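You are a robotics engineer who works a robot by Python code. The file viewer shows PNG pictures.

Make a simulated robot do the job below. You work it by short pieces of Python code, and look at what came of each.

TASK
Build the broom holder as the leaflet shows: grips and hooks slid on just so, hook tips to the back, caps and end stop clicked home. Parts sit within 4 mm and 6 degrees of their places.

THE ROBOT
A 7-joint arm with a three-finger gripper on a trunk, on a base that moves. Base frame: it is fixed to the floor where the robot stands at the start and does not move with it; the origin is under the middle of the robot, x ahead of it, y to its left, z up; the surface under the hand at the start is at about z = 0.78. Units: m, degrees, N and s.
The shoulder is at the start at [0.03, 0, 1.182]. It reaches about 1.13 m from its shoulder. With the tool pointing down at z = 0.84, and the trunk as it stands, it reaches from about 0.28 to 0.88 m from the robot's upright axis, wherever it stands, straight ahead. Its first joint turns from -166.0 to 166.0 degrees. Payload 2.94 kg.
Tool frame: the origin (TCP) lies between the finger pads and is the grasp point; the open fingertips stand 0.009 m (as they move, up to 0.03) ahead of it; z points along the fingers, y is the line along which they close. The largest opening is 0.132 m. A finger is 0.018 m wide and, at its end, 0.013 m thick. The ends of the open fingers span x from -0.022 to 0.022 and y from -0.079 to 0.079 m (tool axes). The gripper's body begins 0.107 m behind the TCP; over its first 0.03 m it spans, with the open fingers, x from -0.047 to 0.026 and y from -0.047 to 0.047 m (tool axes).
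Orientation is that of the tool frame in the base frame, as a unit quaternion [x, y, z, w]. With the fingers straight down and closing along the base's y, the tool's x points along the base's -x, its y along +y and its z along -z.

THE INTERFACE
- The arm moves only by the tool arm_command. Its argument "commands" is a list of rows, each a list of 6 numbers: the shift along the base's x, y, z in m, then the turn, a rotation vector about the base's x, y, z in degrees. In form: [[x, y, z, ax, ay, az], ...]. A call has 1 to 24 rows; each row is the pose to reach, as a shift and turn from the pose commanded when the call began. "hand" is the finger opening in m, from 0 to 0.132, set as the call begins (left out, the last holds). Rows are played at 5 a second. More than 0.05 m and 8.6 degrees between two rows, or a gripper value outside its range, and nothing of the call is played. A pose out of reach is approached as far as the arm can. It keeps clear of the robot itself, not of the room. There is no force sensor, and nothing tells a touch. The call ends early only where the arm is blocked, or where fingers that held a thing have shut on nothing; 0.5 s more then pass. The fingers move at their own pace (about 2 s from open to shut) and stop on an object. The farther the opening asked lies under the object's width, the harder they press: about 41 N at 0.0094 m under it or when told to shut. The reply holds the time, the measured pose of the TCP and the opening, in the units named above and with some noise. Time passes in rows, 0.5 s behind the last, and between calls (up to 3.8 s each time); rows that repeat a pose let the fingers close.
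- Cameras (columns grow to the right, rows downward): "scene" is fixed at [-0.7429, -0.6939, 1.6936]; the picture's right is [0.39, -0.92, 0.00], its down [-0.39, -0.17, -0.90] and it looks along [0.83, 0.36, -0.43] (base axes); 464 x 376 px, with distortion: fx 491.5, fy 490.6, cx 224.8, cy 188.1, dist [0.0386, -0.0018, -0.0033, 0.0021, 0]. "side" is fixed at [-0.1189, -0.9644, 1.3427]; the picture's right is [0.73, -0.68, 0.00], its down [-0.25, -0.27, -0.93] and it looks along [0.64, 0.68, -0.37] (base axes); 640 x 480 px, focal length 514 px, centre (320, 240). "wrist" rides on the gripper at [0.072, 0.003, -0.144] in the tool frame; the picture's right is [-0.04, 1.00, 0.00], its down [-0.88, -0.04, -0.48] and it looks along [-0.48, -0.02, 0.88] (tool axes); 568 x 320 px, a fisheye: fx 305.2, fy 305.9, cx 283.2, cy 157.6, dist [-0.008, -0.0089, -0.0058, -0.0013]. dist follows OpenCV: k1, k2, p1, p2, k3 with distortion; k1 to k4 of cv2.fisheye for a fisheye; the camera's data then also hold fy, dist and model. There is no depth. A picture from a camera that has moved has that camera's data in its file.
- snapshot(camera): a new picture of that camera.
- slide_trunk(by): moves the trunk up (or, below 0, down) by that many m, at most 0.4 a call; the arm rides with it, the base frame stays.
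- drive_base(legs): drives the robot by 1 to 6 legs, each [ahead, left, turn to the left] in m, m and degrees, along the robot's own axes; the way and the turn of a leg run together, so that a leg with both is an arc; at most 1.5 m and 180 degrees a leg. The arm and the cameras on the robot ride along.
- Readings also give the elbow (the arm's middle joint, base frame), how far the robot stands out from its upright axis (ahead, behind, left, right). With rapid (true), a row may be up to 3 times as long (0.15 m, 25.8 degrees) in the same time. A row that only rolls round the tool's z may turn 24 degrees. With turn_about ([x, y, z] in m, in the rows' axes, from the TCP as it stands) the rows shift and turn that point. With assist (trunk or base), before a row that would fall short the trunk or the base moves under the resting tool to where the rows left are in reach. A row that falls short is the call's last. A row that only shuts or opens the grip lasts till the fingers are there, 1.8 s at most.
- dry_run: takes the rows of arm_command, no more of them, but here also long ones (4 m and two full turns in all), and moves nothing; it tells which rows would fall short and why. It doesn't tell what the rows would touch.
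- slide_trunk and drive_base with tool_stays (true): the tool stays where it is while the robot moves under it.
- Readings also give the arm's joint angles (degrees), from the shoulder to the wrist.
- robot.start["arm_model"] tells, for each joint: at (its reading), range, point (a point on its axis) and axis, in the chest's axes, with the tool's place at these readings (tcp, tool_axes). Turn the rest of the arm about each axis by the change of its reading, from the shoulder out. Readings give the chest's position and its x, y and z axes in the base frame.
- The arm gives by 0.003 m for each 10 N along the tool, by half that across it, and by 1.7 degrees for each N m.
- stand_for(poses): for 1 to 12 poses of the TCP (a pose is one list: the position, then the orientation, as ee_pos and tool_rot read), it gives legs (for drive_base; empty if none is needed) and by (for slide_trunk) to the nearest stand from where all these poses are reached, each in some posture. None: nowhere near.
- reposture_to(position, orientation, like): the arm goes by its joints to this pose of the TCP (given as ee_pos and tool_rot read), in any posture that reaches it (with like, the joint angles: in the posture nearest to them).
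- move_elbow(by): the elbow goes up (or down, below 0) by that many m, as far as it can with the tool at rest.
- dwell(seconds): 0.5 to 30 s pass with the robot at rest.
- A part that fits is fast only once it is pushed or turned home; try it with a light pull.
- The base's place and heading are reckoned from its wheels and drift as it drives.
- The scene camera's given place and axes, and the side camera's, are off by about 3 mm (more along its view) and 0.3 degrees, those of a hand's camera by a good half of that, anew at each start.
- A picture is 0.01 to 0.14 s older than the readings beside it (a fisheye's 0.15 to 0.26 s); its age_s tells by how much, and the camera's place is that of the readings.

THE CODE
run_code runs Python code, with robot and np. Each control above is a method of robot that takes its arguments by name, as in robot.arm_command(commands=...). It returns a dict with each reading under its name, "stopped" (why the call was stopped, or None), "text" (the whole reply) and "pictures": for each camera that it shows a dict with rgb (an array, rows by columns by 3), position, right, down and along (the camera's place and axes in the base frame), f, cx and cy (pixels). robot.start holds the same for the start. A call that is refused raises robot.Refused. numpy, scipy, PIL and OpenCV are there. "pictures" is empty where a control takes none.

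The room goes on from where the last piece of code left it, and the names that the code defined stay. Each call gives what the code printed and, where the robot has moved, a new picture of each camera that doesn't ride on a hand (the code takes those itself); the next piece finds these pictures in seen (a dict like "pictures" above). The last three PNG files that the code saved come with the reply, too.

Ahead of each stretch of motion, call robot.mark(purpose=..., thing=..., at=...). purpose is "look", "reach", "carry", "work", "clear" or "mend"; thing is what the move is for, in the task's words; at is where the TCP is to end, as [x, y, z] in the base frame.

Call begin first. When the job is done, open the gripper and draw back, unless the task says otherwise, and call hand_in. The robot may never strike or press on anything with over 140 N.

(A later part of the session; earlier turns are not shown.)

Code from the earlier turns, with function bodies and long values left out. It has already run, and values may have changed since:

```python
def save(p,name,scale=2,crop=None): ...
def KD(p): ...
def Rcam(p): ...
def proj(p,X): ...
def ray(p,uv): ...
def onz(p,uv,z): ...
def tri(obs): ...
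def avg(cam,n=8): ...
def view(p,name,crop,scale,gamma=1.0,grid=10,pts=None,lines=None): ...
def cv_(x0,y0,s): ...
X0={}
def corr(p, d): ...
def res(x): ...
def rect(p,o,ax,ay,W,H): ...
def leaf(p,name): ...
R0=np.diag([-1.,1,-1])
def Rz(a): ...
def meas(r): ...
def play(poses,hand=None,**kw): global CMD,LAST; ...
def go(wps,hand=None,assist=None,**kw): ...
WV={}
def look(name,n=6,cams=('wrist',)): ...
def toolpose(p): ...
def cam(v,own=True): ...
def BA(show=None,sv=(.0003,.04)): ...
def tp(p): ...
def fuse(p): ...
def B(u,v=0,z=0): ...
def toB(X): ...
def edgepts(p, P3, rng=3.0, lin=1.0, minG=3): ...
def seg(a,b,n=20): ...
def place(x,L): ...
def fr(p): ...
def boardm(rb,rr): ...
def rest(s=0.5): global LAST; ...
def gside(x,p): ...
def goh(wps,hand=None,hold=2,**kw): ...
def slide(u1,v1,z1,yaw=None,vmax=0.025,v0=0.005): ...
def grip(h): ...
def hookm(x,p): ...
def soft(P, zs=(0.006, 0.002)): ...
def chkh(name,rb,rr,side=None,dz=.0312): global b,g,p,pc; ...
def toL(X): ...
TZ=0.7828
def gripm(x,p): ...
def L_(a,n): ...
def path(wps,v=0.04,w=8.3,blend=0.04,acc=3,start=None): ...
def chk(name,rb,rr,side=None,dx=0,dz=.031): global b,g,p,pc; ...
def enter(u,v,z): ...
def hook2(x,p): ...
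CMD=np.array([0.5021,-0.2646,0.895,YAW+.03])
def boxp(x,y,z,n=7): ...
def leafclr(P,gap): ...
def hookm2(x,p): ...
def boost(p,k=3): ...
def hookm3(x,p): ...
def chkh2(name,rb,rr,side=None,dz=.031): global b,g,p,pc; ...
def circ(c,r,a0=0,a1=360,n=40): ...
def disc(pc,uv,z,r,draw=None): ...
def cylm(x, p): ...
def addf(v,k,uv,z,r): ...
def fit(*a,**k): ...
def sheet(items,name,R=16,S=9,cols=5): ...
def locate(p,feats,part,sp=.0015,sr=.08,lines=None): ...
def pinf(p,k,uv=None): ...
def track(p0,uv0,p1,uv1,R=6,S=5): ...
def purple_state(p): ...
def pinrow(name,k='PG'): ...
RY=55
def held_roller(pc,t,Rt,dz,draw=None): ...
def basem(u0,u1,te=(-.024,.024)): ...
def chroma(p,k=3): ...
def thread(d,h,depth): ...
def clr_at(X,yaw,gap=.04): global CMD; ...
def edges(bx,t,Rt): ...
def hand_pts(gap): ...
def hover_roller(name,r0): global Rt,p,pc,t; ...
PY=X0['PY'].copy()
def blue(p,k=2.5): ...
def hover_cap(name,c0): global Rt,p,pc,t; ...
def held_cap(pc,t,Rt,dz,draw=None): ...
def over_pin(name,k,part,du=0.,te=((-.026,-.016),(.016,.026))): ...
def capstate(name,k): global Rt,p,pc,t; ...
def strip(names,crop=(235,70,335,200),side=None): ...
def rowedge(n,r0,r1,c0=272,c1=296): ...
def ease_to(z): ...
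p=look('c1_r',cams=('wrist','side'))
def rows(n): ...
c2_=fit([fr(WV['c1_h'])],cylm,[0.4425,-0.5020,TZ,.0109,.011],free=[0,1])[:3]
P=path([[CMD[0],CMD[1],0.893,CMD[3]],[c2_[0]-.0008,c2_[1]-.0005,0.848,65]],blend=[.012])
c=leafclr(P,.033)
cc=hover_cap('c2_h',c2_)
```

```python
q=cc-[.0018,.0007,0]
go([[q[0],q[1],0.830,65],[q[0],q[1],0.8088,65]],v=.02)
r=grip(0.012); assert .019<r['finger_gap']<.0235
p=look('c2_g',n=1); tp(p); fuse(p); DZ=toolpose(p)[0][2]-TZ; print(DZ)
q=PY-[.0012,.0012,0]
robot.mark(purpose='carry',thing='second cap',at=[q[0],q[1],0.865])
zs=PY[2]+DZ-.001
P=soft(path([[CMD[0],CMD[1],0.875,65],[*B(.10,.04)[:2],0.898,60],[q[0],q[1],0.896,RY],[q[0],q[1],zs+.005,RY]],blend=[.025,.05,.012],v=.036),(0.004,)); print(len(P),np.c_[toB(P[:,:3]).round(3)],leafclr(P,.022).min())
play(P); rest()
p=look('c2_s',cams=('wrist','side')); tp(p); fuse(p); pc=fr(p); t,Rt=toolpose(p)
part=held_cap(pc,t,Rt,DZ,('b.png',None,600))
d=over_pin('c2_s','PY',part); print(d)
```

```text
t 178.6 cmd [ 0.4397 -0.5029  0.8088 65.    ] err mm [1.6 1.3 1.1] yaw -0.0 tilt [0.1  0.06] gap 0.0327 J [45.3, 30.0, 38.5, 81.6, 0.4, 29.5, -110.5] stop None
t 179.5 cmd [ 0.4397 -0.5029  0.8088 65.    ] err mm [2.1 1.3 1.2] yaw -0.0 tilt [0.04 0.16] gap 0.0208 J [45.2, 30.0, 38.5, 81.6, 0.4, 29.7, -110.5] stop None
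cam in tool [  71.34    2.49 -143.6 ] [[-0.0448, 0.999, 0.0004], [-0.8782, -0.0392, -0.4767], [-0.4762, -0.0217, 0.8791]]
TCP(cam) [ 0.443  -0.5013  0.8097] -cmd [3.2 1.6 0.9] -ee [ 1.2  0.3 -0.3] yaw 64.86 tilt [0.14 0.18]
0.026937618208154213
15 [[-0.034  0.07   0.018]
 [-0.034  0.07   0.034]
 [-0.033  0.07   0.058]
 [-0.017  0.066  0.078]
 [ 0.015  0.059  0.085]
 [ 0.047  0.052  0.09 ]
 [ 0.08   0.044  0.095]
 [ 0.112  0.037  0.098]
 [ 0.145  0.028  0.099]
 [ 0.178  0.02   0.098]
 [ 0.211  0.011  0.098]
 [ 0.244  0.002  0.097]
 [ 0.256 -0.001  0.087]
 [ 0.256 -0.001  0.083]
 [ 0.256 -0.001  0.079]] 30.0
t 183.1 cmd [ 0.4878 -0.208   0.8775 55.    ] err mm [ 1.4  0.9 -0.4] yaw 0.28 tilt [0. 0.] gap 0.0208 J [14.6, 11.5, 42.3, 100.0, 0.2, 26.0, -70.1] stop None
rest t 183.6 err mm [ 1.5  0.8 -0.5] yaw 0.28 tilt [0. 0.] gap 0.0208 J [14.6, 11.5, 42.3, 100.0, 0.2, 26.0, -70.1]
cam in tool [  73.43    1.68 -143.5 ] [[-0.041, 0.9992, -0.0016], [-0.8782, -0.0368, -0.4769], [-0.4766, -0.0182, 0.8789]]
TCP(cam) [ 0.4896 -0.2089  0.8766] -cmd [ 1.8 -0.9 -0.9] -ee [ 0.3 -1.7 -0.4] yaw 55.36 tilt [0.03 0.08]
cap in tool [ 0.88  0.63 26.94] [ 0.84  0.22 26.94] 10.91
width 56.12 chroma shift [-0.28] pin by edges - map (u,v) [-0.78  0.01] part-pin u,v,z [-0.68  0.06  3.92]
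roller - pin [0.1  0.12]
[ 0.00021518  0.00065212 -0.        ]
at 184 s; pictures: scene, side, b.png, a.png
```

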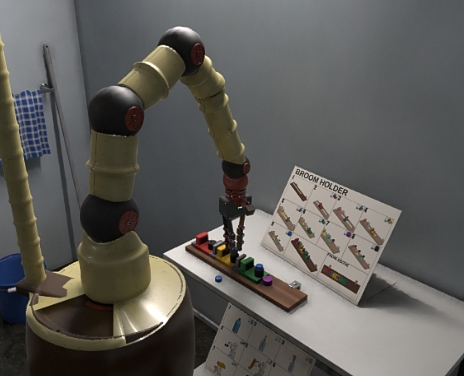

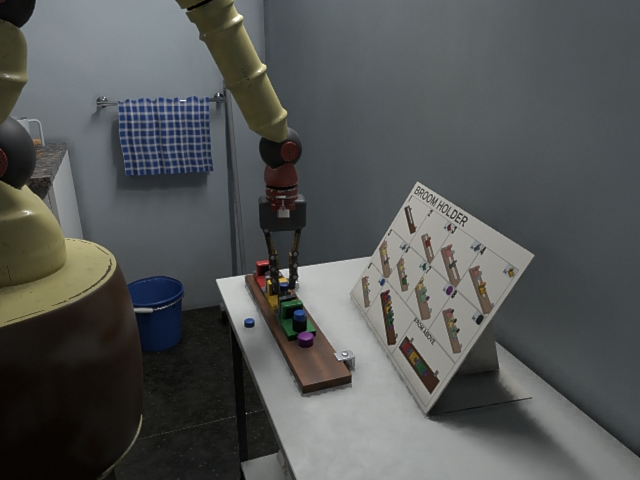

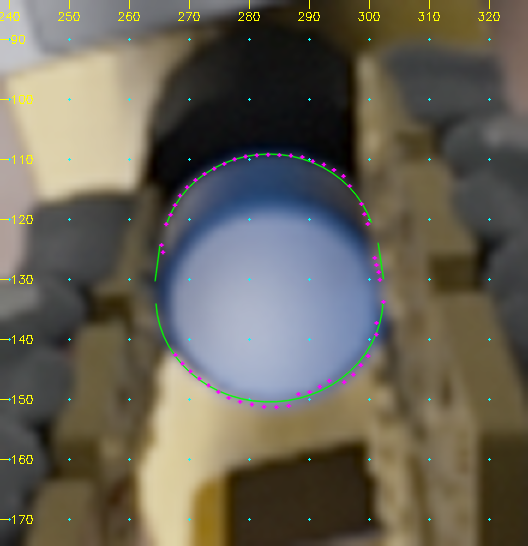

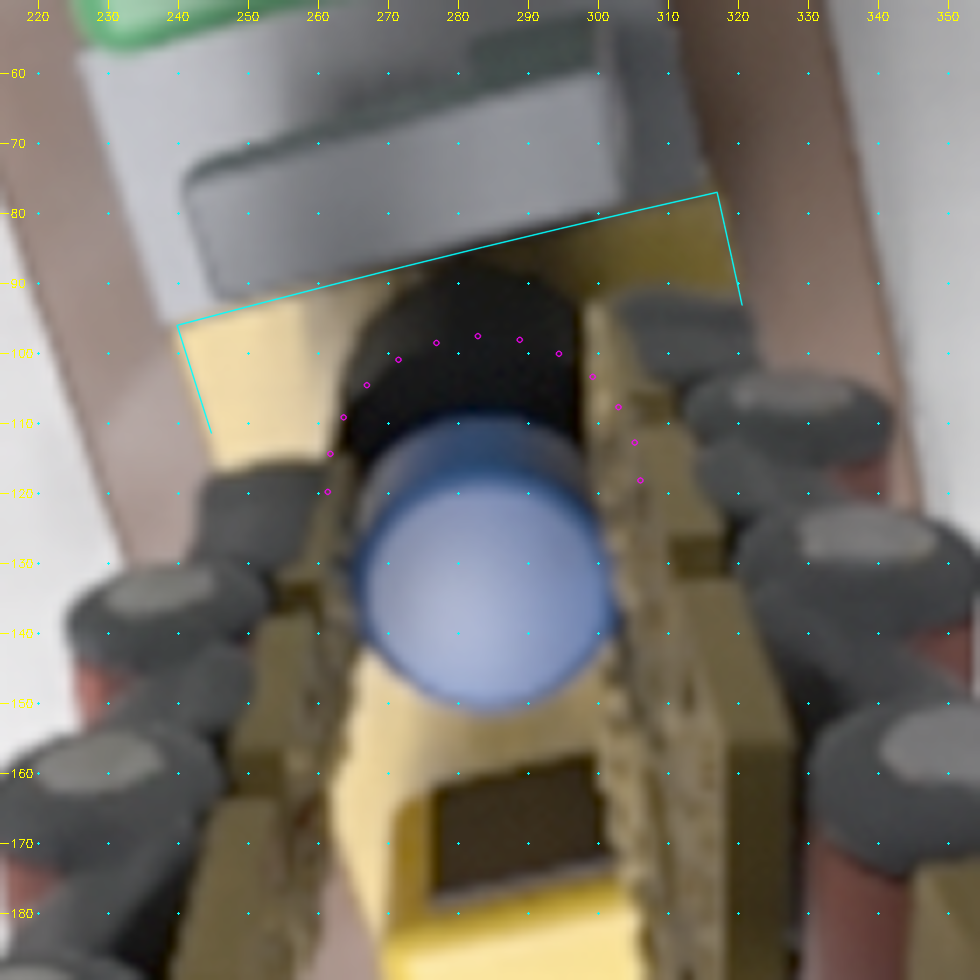

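```python
def cap_on(d,h,thing):
    z0=CMD[2]; q=CMD[:3]+d
    r=go([[q[0],q[1],z0-h+.0015,CMD[3]],[q[0],q[1],z0-h-.0065,CMD[3]]],v=.005,acc=1,blend=.001)
    e=r['ee_pos'][2]-CMD[2]
    if e<.0035:
        robot.mark(purpose='work',thing=thing+', pressed home and tried with a light pull',at=[q[0],q[1],0.865])
        go([q[0],q[1],z0-h-.0078-.0108,CMD[3]],v=.005,acc=1)
    rest(); return e<.0035
ok=cap_on(d,.0039,'second cap'); capstate('c2_p','PY')
strip(['c2_s','c2_p'],crop=(235,60,335,240),side=(263,268,303,313))
```

```text
t 184.6 cmd [ 0.488  -0.2074  0.8671 55.    ] err mm [1.8 0.6 1.2] yaw 0.28 tilt [0. 0.] gap 0.0208 J [14.5, 12.4, 42.7, 99.4, 0.2, 25.2, -70.0] stop None
t 185.5 cmd [ 0.488  -0.2074  0.855  55.    ] err mm [ 1.8  1.  11.6] yaw 0.28 tilt [ 0.05 -0.1 ] gap 0.0204 J [14.3, 13.1, 42.7, 98.9, -0.5, 25.1, -69.2] stop None
rest t 186.0 err mm [ 2.   1.  11.4] yaw 0.28 tilt [ 0.05 -0.1 ] gap 0.0204 J [14.2, 13.2, 42.7, 98.8, -0.7, 25.2, -68.9]
cam in tool [  71.6     1.93 -143.24] [[-0.0406, 0.9992, 0.0014], [-0.8804, -0.0351, -0.473], [-0.4725, -0.0204, 0.8811]]
TCP(cam) [ 0.491  -0.2072  0.8654] -cmd [ 3.1  0.2 10.4] -ee [ 1.  -0.8 -1. ] yaw 55.38 tilt [ 0.06 -0.33]
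>> c2_p cap bottom below pin top 7.6
cap in tool [ 0.92  0.65 26.94] [ 0.7   0.46 26.94] 11.01
at 186 s; pictures: scene, side, a.png, b.png
```

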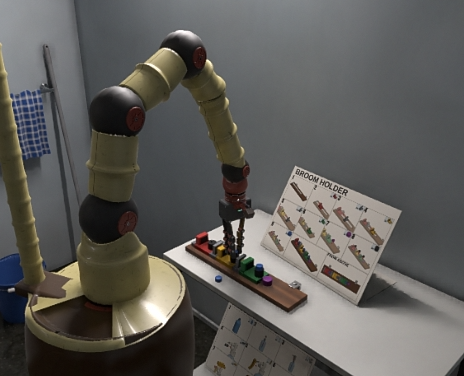

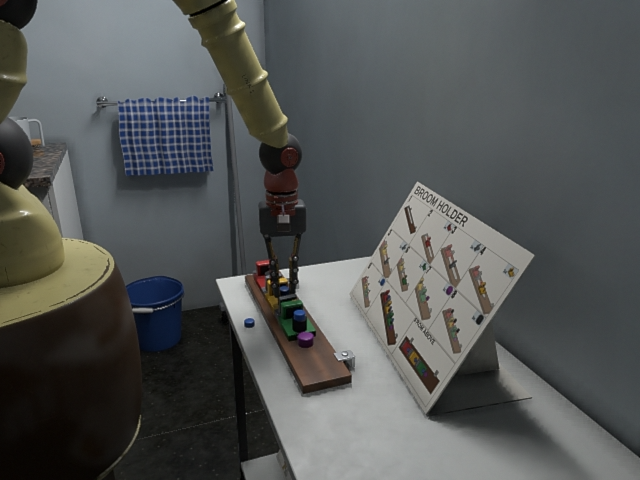

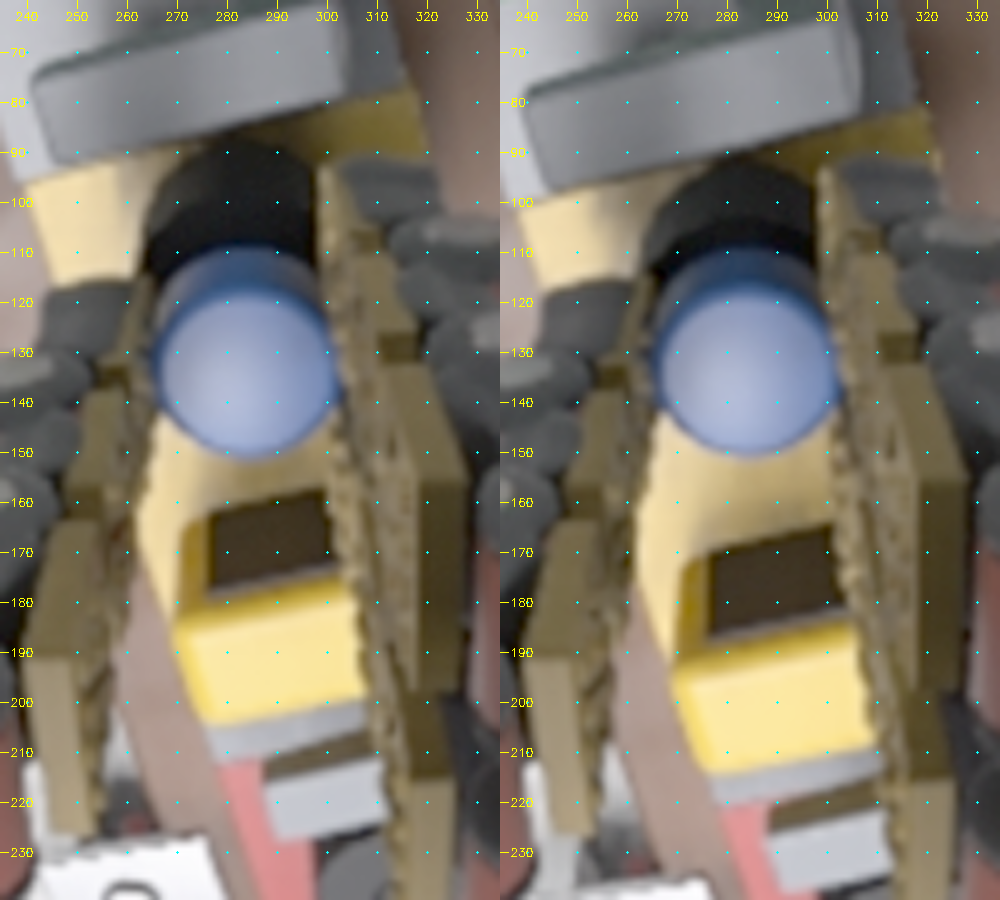

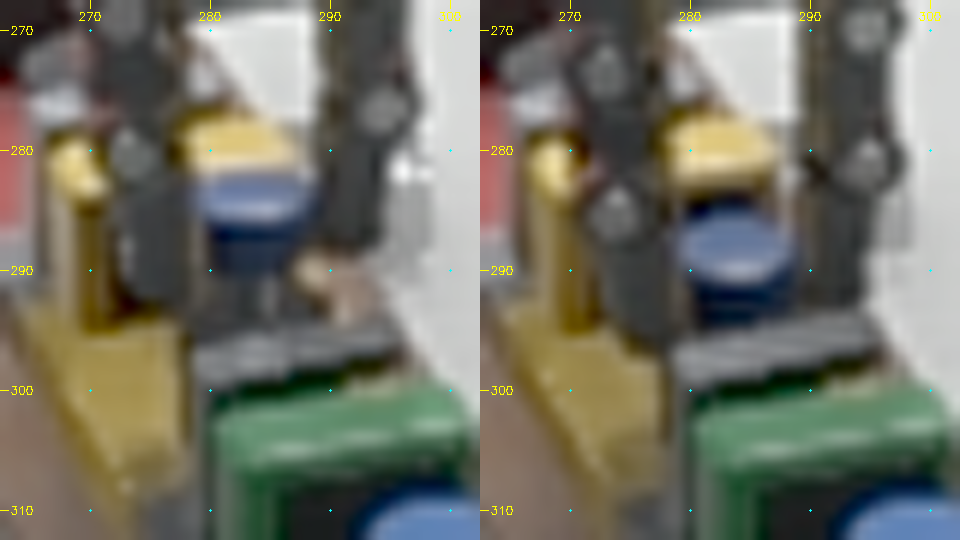

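```python
import inspect
ease_to(0.8668); capstate('c2_p2','PY'); strip(['c2_s','c2_p','c2_p2'])
for n in ['c2_s','c2_p','c2_p2']: print(n, WV[n]['ee'])
```

```text
t 186.9 cmd [ 0.488  -0.2074  0.8668 55.    ] err mm [ 1.8  1.2 -0.1] yaw 0.28 tilt [ 0.05 -0.1 ] gap 0.0204 J [14.3, 12.5, 42.8, 99.5, -0.5, 24.8, -69.2] stop None
rest t 187.4 err mm [1.7 1.3 0. ] yaw 0.28 tilt [ 0.05 -0.1 ] gap 0.0204 J [14.3, 12.4, 42.9, 99.6, -0.5, 24.7, -69.1]
cam in tool [  72.24    3.55 -144.34] [[-0.0428, 0.9991, 0.0023], [-0.88, -0.0366, -0.4735], [-0.473, -0.0223, 0.8808]]
TCP(cam) [ 0.4893 -0.2066  0.867 ] -cmd [1.3 0.8 0.2] -ee [-0.4 -0.5  0.2] yaw 55.26 tilt [ 0.12 -0.33]
>> c2_p2 cap bottom below pin top 6.7
cap in tool [ 0.93  0.6  26.94] [ 0.7   0.49 26.94] 11.02
c2_s [ 0.4893 -0.2072  0.877 ]
c2_p [ 0.49   -0.2064  0.8664]
c2_p2 [ 0.4897 -0.2061  0.8668]
at 187 s; pictures: scene, side, a.png
```

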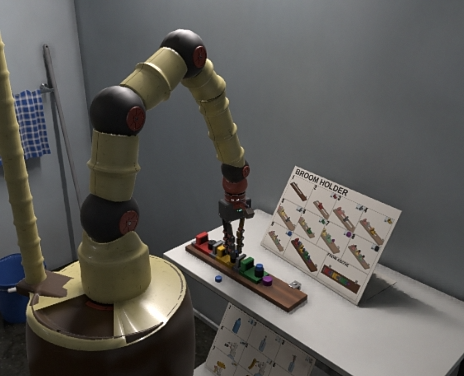

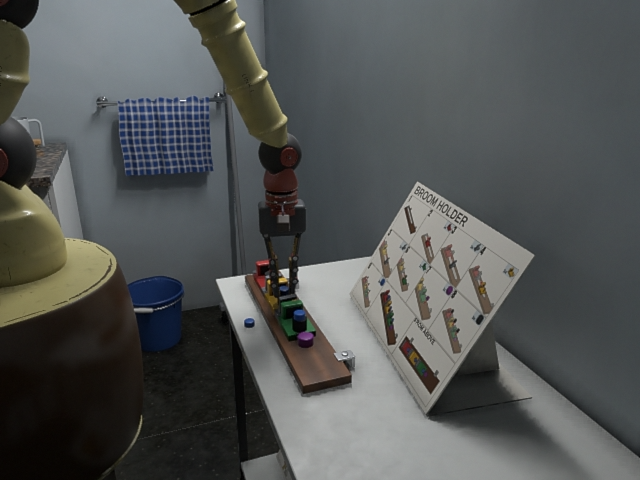

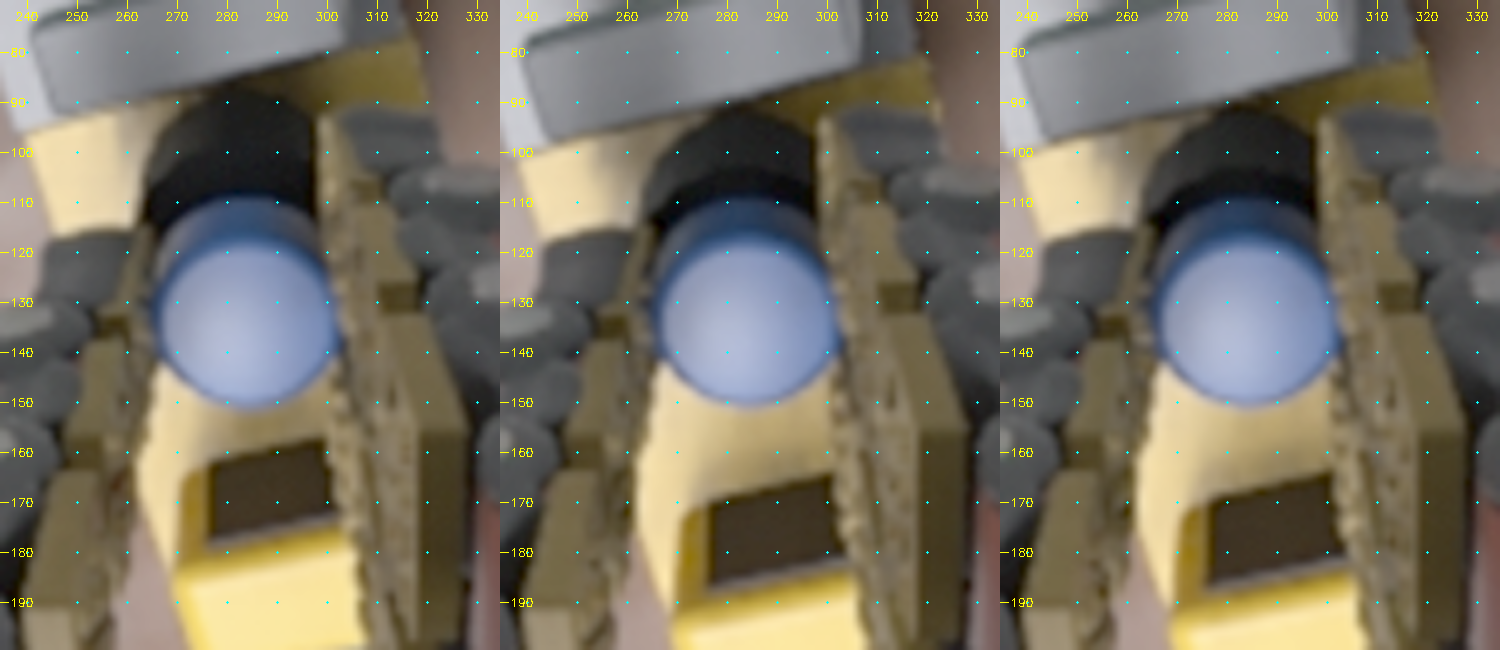

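```python
for n in ['c2_s','c2_p','c2_p2']:
    print(n,[rowedge(n,*r) for r in [(152,174,280,286),(174,196,280,286),(152,174,290,296),(174,196,290,296),(84,100,250,256),(78,92,305,312)]])
print([k for k in WV if k.startswith('c1')])
for n in [k for k in WV if k.startswith('c1') and not k.endswith('side')]:
    print(n, WV[n]['ee'])
for i in range(3):
    r=robot.snapshot(camera='side'); print(r.get('ee_pos'))
```

```text
c2_s [160.06, 183.71, 157.84, 181.7, 93.07, 80.04]
c2_p [167.89, 193.43, 165.55, 191.41, 97.67, 81.77]
c2_p2 [167.61, 192.88, 165.15, 190.84, 97.31, 82.11]
['c1_h', 'c1_h_side', 'c1_g', 'c1_g_side', 'c1_s', 'c1_s_side', 'c1_p', 'c1_p_side', 'c1_p2', 'c1_p2_side', 'c1_p3', 'c1_p3_side', 'c1_s2', 'c1_s2_side', 'c1_p4', 'c1_p4_side', 'c1_p5', 'c1_p5_side', 'c1_p6', 'c1_p6_side', 'c1_r', 'c1_r_side']
c1_h [ 0.3806 -0.4763  0.8482]
c1_g [ 0.3842 -0.476   0.8103]
c1_s [ 0.4483 -0.3063  0.8785]
c1_p [ 0.4479 -0.305   0.8664]
c1_p2 [ 0.449  -0.3048  0.866 ]
c1_p3 [ 0.4491 -0.3041  0.8704]
c1_s2 [ 0.4493 -0.3058  0.8791]
c1_p4 [ 0.4477 -0.305   0.8647]
c1_p5 [ 0.4472 -0.3061  0.8655]
c1_p6 [ 0.4473 -0.3062  0.8656]
c1_r [ 0.4479 -0.3047  0.8671]
None
None
None
at 187 s; pictures: none, as the robot has not moved
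```

```python
ease_to(0.8676); capstate('c2_p3','PY'); strip(['c2_p','c2_p2','c2_p3'])
for n in ['c2_s','c2_p','c2_p2','c2_p3']:
    print(n,WV[n]['ee'],[rowedge(n,*r) for r in [(152,174,280,286),(174,196,280,286),(152,174,290,296),(174,196,290,296),(84,100,250,256),(78,92,305,312)]])
```

```text
t 188.3 cmd [ 0.488  -0.2074  0.8676 55.    ] err mm [ 1.9  1.  -0.2] yaw 0.28 tilt [ 0.26 -0.25] gap 0.0204 J [14.4, 12.2, 42.9, 99.7, -0.2, 24.6, -69.5] stop None
rest t 188.8 err mm [ 1.8  1.  -0.2] yaw 0.28 tilt [ 0.26 -0.25] gap 0.0204 J [14.4, 12.2, 42.9, 99.7, -0.2, 24.6, -69.5]
cam in tool [  73.21    2.37 -143.74] [[-0.044, 0.999, -0.0001], [-0.879, -0.0387, -0.4752], [-0.4747, -0.0208, 0.8799]]
TCP(cam) [ 0.4898 -0.208   0.8671] -cmd [ 1.8 -0.6 -0.5] -ee [-0.  -1.6 -0.3] yaw 55.19 tilt [ 0.29 -0.31]
>> c2_p3 cap bottom below pin top 6.3
cap in tool [ 0.96  0.69 26.94] [ 0.71  0.5  26.94] 11.02
c2_s [ 0.4893 -0.2072  0.877 ] [160.06, 183.71, 157.84, 181.7, 93.07, 80.04]
c2_p [ 0.49   -0.2064  0.8664] [167.89, 193.43, 165.55, 191.41, 97.67, 81.77]
c2_p2 [ 0.4897 -0.2061  0.8668] [167.61, 192.88, 165.15, 190.84, 97.31, 82.11]
c2_p3 [ 0.4898 -0.2064  0.8674] [167.63, 192.91, 165.24, 190.84, 97.31, 82.0]
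at 189 s; pictures: scene, side, a.png
```

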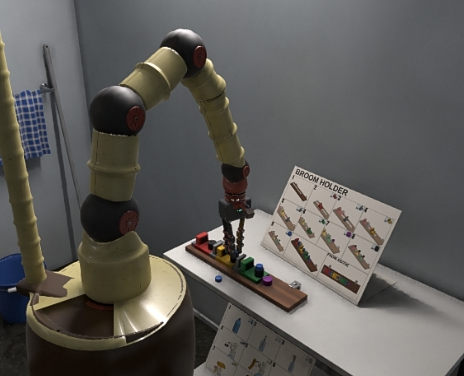

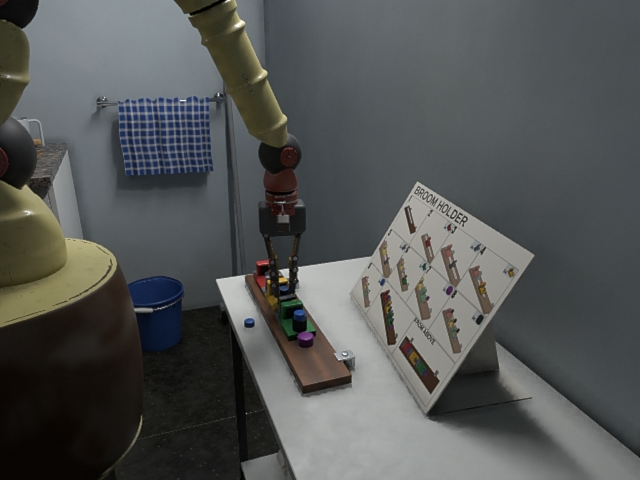

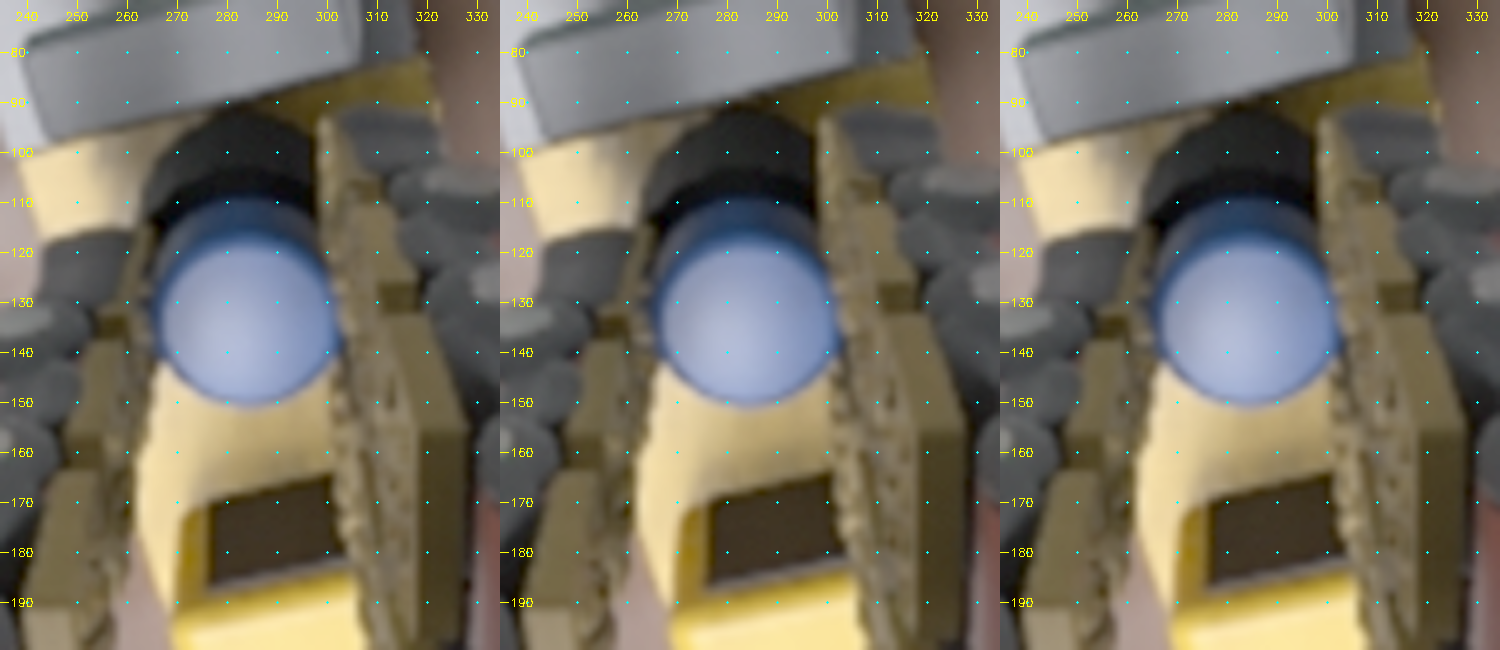

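```python
robot.mark(purpose='clear',thing='second cap',at=[float(CMD[0]),float(CMD[1]),0.895])
grip(0.030)
p=look('c2_r',cams=('wrist','side','scene'))
strip(['c2_p2','c2_p3','c2_r'])
for n in ['c2_p3','c2_r']:
    print(n,WV[n]['ee'],[rowedge(n,*r) for r in [(152,174,280,286),(174,196,280,286),(152,174,290,296),(174,196,290,296),(84,100,250,256),(78,92,305,312)]])
print([k for k in WV if k.startswith('c2_r')])
print(X0)
```

```text
t 189.6 cmd [ 0.488  -0.2074  0.8676 55.    ] err mm [2.  1.9 0.4] yaw 0.28 tilt [ 0.16 -0.3 ] gap 0.0297 J [14.3, 12.2, 42.8, 99.6, -0.3, 24.9, -69.3] stop None
cam in tool [  73.      2.7  -144.01] [[-0.0432, 0.9991, 0.0001], [-0.8782, -0.0379, -0.4768], [-0.4764, -0.0207, 0.879]]
c2_p3 [ 0.4898 -0.2064  0.8674] [167.63, 192.91, 165.24, 190.84, 97.31, 82.0]
c2_r [ 0.49   -0.2055  0.868 ] [165.24, 189.9, 162.93, 187.79, 96.14, 81.69]
['c2_r', 'c2_r_side', 'c2_r_scene']
{'bd_nf': array([ 0.34801639, -0.42710144,  0.79886126]), 'bd_nb': array([ 0.42986851, -0.46112695,  0.79881997]), 'bd_ff': array([ 0.52471967, -0.01086139,  0.79880474]), 'bd_fb': array([ 0.60667144, -0.04502204,  0.79870238]), 'stud': array([ 0.43483776, -0.33578555,  0.80700949]), 'cap1': array([ 0.38240174, -0.47526177,  0.79308333]), 'cap2': array([ 0.44180666, -0.50159727,  0.79302802]), 'cap3': array([ 0.41251415, -0.18426424,  0.79306585]), 'rpin': array([ 0.37906196, -0.53692423,  0.82787453]), 'r_c1': array([ 0.34926127, -0.5260543 ,  0.79537579]), 'r_c2': array([ 0.40417063, -0.51887032,  0.79535429]), 'roll1': array([ 0.62686446, -0.17248098,  0.80595515]), 'roll3': array([ 0.47120261, -0.66566147,  0.80593921]), 'purple': array([ 0.6876755 , -0.20333108,  0.80116985]), 'gpin': array([ 0.72242099, -0.14172218,  0.82792895]), 'g_c1': array([ 0.71353815, -0.11117874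,  0.79540465]), 'g_c2': array([ 0.69936783, -0.16432532,  0.7955286 ]), 'clampscrew': array([ 0.45989987, -0.41509147,  0.80538061]), 'stop_a': array([ 0.52866623, -0.04368984,  0.8152554 ]), 'stop_b': array([ 0.58027075, -0.06388265,  0.81524238]), 'rail_a': array([ 0.54080832, -0.04867612,  0.808453  ]), 'rail_b': array([ 0.56732623, -0.06016163,  0.80846592]), 'tab_c': array([0.47981646, 0.05135269, 0.7828793 ]), 'lf_tl': array([ 0.79077049, -0.3083687 ,  1.04768088]), 'lf_tr': array([ 0.58540756, -0.67475845,  1.04589431]), 'lf_br': array([ 0.45409255, -0.60173719,  0.78650718]), 'lf_bl': array([ 0.65551834, -0.2363904 ,  0.78707591]), 'r_c3': array([ 0.36003049, -0.60010746,  0.79554584]), 'r_c4': array([ 0.41476315, -0.59248818,  0.79546254]), 'r_b1': array([ 0.34929503, -0.52611441,  0.78288246]), 'r_b3': array([ 0.3600354 , -0.60020721,  0.78286423]), 'r_b2': array([ 0.40414958, -0.51884593,  0.78288392]), 'bd_nf_b': array([ 0.34802812, -0.42709277,  0.78295968]), 'bd_nb_b': array([ 0.42986443, -0.46111797,  0.78292502]), 'roll2': array([ 0.74238364, -0.22364241,  0.80590372]), 'screw2': array([ 0.588491  , -0.1124057 ,  0.80554311]), 'g_c3': array([ 0.78642185, -0.13017183,  0.79544976]), 'g_c4': array([ 0.7725344 , -0.18350574,  0.79544976]), 'y_c1': array([ 0.7943833 , -0.20885201,  0.79546698]), 'y_c2': array([ 0.83137466, -0.14372348,  0.79544526]), 'y_c3': array([ 0.84324996, -0.2371919 ,  0.79546393]), 'g_b1': array([ 0.71351782, -0.1111475 ,  0.78288413]), 'g_b2': array([ 0.69937998, -0.16436875,  0.78292224]), 'PG': array([ 0.4487394 , -0.30431817,  0.84664615]), 'PY': array([ 0.4889548 , -0.20680506,  0.84660291]), 'PR': array([ 0.53070068, -0.10978757,  0.84655494])}
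at 190 s; pictures: scene, side, a.png
```

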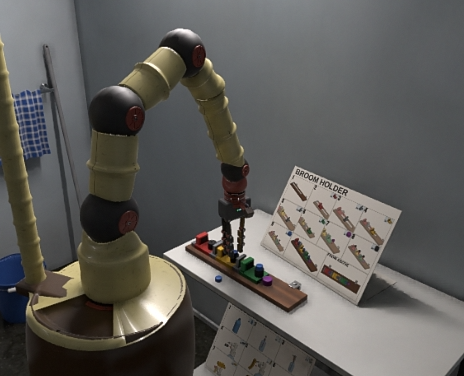

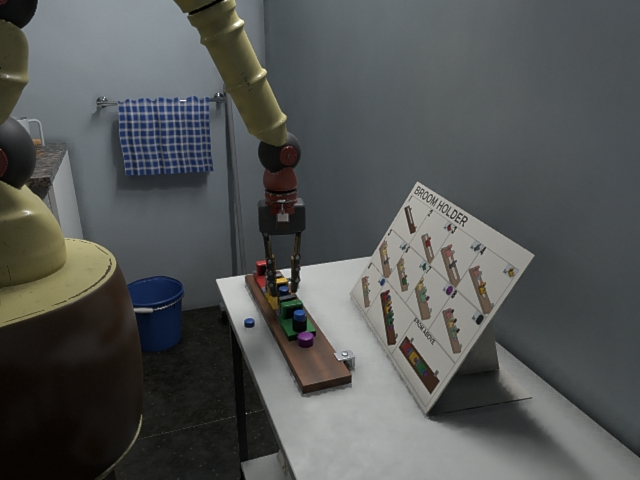

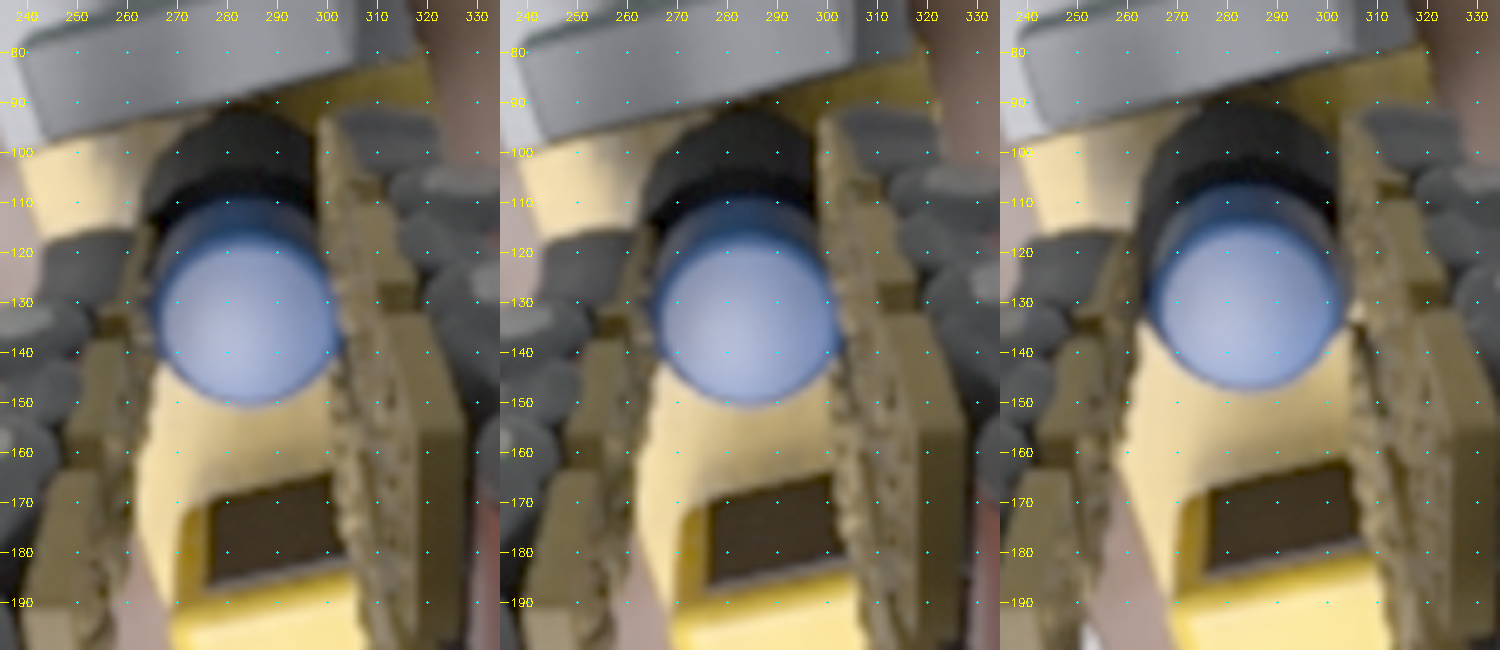

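```python
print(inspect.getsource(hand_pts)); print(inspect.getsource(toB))
c0=np.array([0.4135,-0.1845,TZ])
for yaw in (55,60,67):
    X=hand_pts(0.030)@(Rz(yaw)@R0).T+[c0[0],c0[1],0.8098]
    b=np.array([toB(x)[:2] for x in X])
    print(yaw,[(z,round(float(b[X[:,2]<z,1].max()),4)) for z in (.8,.815,.85,.87,.9) if (X[:,2]<z).any()])
view(WV['c2_r'],'w.png',(0,0,568,320),2.5,grid=20,gamma=.8)
P=path([[CMD[0],CMD[1],0.902,55],[c0[0]-.0012,c0[1]-.0007,0.902,60],[c0[0]-.0012,c0[1]-.0007,0.848,60]],blend=[.012,.025],v=.03)
P=soft(P,(0.004,)); print(P.round(4)); print(leafclr(P,.03))
```

```text
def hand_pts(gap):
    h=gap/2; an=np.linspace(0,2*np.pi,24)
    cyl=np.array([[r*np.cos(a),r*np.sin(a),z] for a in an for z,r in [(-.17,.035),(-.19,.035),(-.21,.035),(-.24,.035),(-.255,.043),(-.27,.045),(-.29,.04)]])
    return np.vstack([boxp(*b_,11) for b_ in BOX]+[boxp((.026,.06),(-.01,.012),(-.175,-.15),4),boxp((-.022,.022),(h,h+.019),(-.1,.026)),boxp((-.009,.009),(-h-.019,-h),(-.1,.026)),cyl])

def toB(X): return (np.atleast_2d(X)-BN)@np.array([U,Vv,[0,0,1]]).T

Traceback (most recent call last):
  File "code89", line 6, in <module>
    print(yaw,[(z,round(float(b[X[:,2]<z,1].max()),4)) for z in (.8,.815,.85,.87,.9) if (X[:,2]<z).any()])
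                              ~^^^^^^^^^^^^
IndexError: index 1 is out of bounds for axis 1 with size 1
at 190 s; pictures: none, as the robot has not moved
```

```python
for yaw in (55,60,67):
    X=hand_pts(0.030)@(Rz(yaw)@R0).T+[c0[0],c0[1],0.8098]
    b=toB(X)
    print(yaw,[(z,round(float(b[X[:,2]<z,1].max()),4)) for z in (.8,.815,.85,.87,.9) if (X[:,2]<z).any()])
print(toB(X0['bd_nf']),toB(X0['bd_ff']),toB(c0))
view(WV['c2_r'],'w.png',(0,0,568,320),2.5,grid=20,gamma=.8)
P=path([[CMD[0],CMD[1],0.902,55],[c0[0]-.0012,c0[1]-.0007,0.902,60],[c0[0]-.0012,c0[1]-.0007,0.848,60]],blend=[.012,.025],v=.03)
P=soft(P,(0.004,)); print(P.round(4)); print(leafclr(P,.03))
```

```text
55 [(0.8, -0.0432), (0.815, -0.0432), (0.85, -0.0432), (0.87, -0.0432), (0.9, -0.0432)]
60 [(0.8, -0.0435), (0.815, -0.0435), (0.85, -0.0435), (0.87, -0.0435), (0.9, -0.0435)]
67 [(0.8, -0.0443), (0.815, -0.0443), (0.85, -0.0443), (0.87, -0.0443), (0.9, -0.0443)]
[[ 0.00001298 -0.04390383  0.00000169]] [[ 0.4522074  -0.04369979 -0.00005483]] [[ 0.24892943 -0.07831553 -0.01605957]]
[[ 0.488  -0.2074  0.8739 55.    ]
 [ 0.488  -0.2074  0.8866 55.    ]
 [ 0.478  -0.2044  0.9019 55.6571]
 [ 0.4525 -0.197   0.902  57.3443]
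 [ 0.4271 -0.1895  0.9009 59.0197]
 [ 0.4133 -0.1855  0.886  59.9366]
 [ 0.4123 -0.1852  0.867  60.    ]
 [ 0.4123 -0.1852  0.852  60.    ]
 [ 0.4123 -0.1852  0.848  60.    ]]
[138. 142. 152. 170. 193. 210. 211. 207. 207.]
at 190 s; pictures: w.png
```

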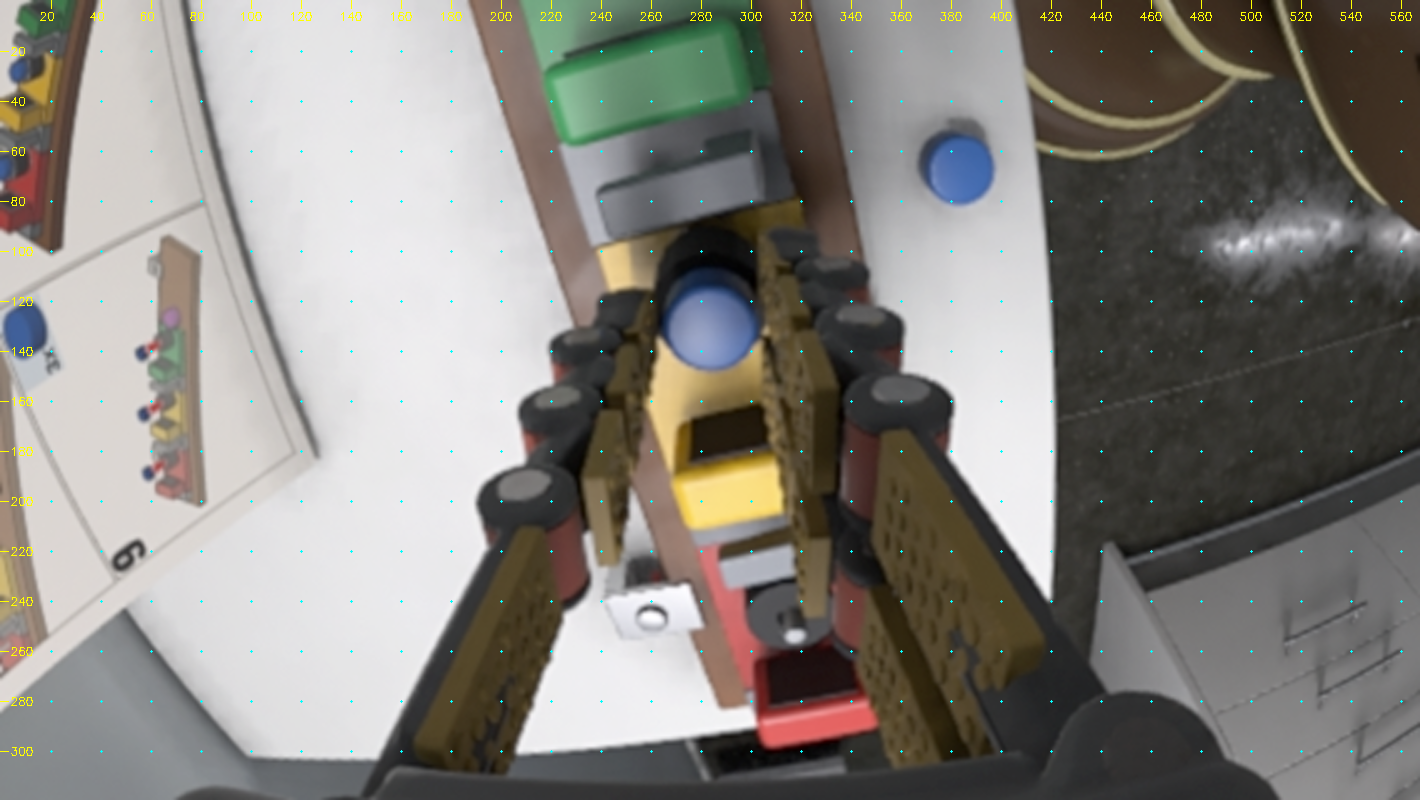

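```python
robot.mark(purpose='reach',thing='third cap',at=[float(c0[0]),float(c0[1]),0.81])
q=c0[:2]-[.0016,.0005]
P=soft(path([[CMD[0],CMD[1],0.902,55],[q[0],q[1],0.902,55],[q[0],q[1],0.848,55]],blend=[.012,.025],v=.026),(0.004,))
play(P); rest()
cc=hover_cap('c3_h',c0); print(cc,toB(cc))
```

```text
t 191.9 cmd [ 0.4119 -0.185   0.848  55.    ] err mm [0.9 1.1 0.4] yaw 0.28 tilt [ 0.11 -0.2 ] gap 0.0297 J [14.0, 6.2, 47.8, 109.0, -0.3, 16.7, -69.0] stop None
rest t 192.4 err mm [1.2 1.2 0.7] yaw 0.28 tilt [ 0.11 -0.2 ] gap 0.0297 J [14.0, 6.1, 47.8, 109.0, -0.4, 16.6, -69.0]
cam in tool [  72.87    2.96 -144.68] [[-0.043, 0.9991, 0.0003], [-0.8787, -0.0377, -0.4759], [-0.4754, -0.0207, 0.8795]]
TCP(cam) [ 0.4129 -0.1847  0.8494] -cmd [1.  0.3 1.4] -ee [-0.2 -0.9  0.7] yaw 55.25 tilt [ 0.18 -0.24]
[ 0.41273041 -0.1842403   0.7828      0.01085853  0.011     ] [ 0.04  0.39 66.14] track [1.   0.83 0.94]
[ 0.41273041 -0.1842403   0.7828    ] [[ 0.24886811 -0.07912544 -0.01605957]]
at 192 s; pictures: scene, side, a.png, w.png
```

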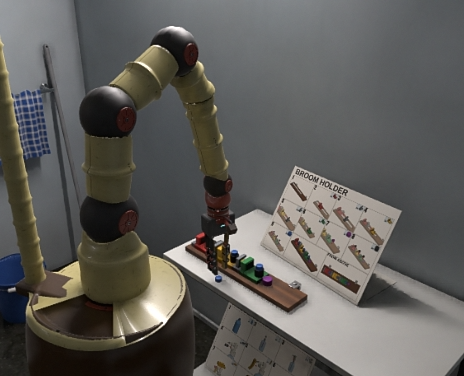

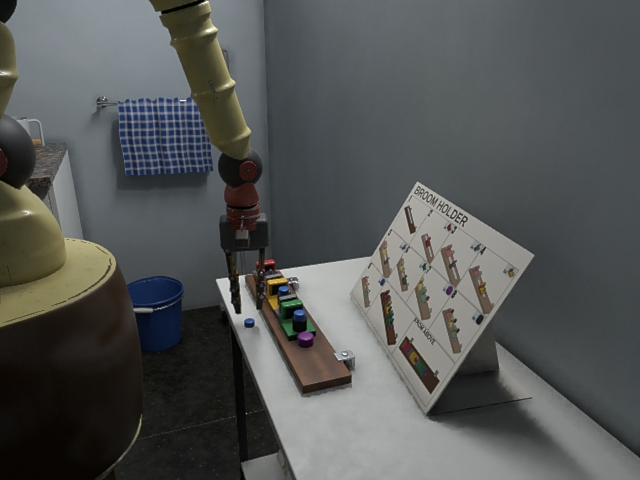

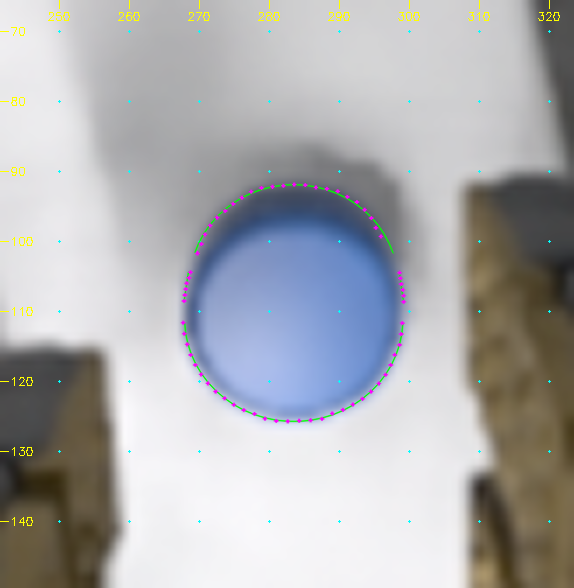

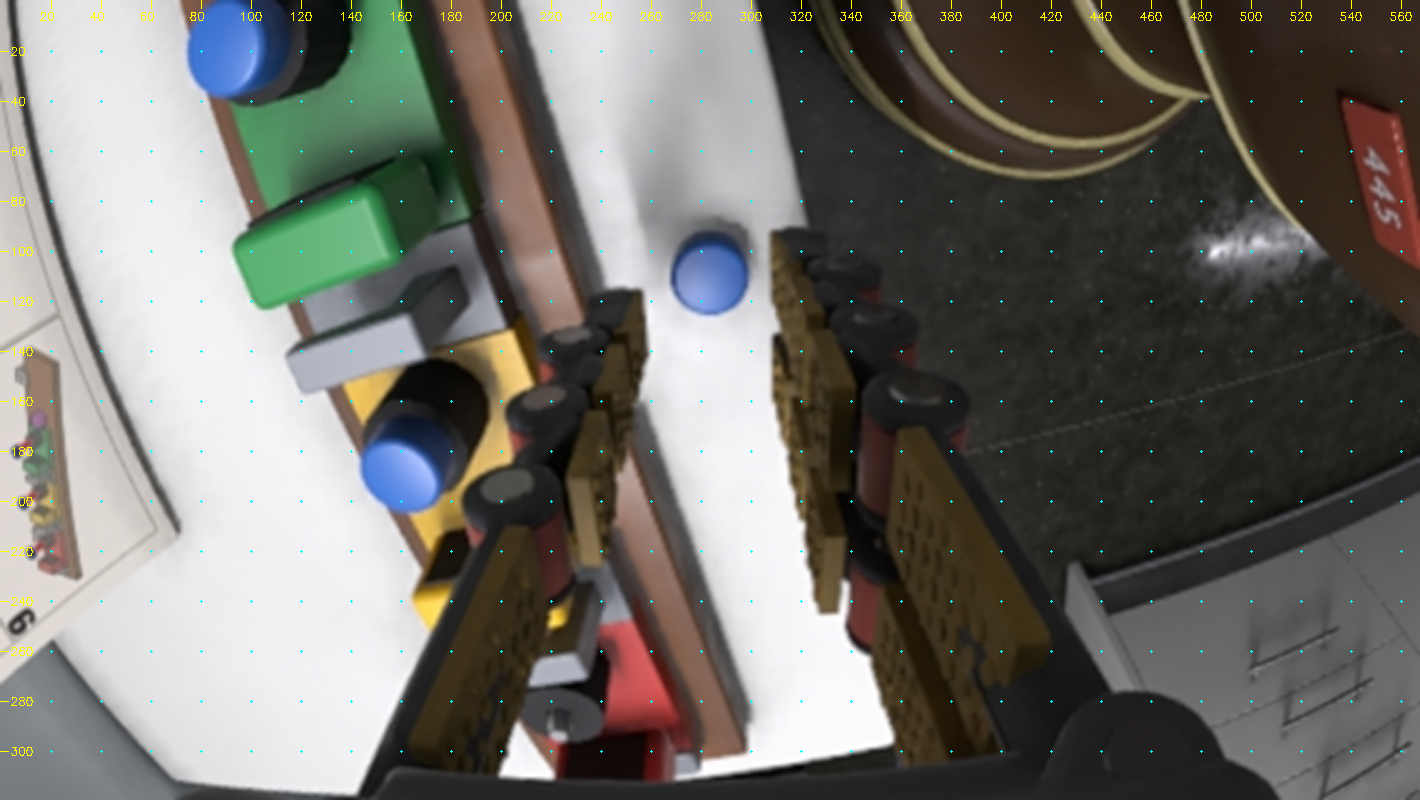

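```python
g=cc[:2]-[.0010,.0008]
play(soft(path([[g[0],g[1],0.8088,55]],v=.022,acc=2),(0.003,)))
grip(0.012)
p=look('c3_g',n=3); tp(p); fuse(p); DZ=toolpose(p)[0][2]-TZ; print('DZ',DZ)
pc=fr(p); t,Rt=toolpose(p); held_cap(pc,t,Rt,DZ,draw=('a.png',None,600))
view(p,'w.png',(150,20,420,260),4,grid=20,gamma=.8);
```

```text
t 193.5 cmd [ 0.4117 -0.185   0.8088 55.    ] err mm [ 1.7  1.6 -1.2] yaw 0.28 tilt [-0.1  -0.05] gap 0.0297 J [13.9, 10.8, 50.3, 106.1, -0.4, 12.5, -68.8] stop None
t 194.4 cmd [ 0.4117 -0.185   0.8088 55.    ] err mm [ 2.   2.7 -0.2] yaw 0.03 tilt [ 0.05 -0.1 ] gap 0.0202 J [13.8, 10.8, 50.3, 106.1, -0.4, 12.5, -68.4] stop None
cam in tool [  72.63    3.58 -144.14] [[-0.0437, 0.999, -0.0009], [-0.8797, -0.0389, -0.474], [-0.4736, -0.02, 0.8805]]
TCP(cam) [ 0.4128 -0.1828  0.8086] -cmd [ 1.1  2.3 -0.2] -ee [-0.9 -0.5  0. ] yaw 54.95 tilt [-0.  -0.2]
DZ 0.02622930618243302
cap in tool [ 1.06  0.16 26.23] [ 1.21  0.05 26.23] 10.92
at 194 s; pictures: scene, side, a.png, w.png
```

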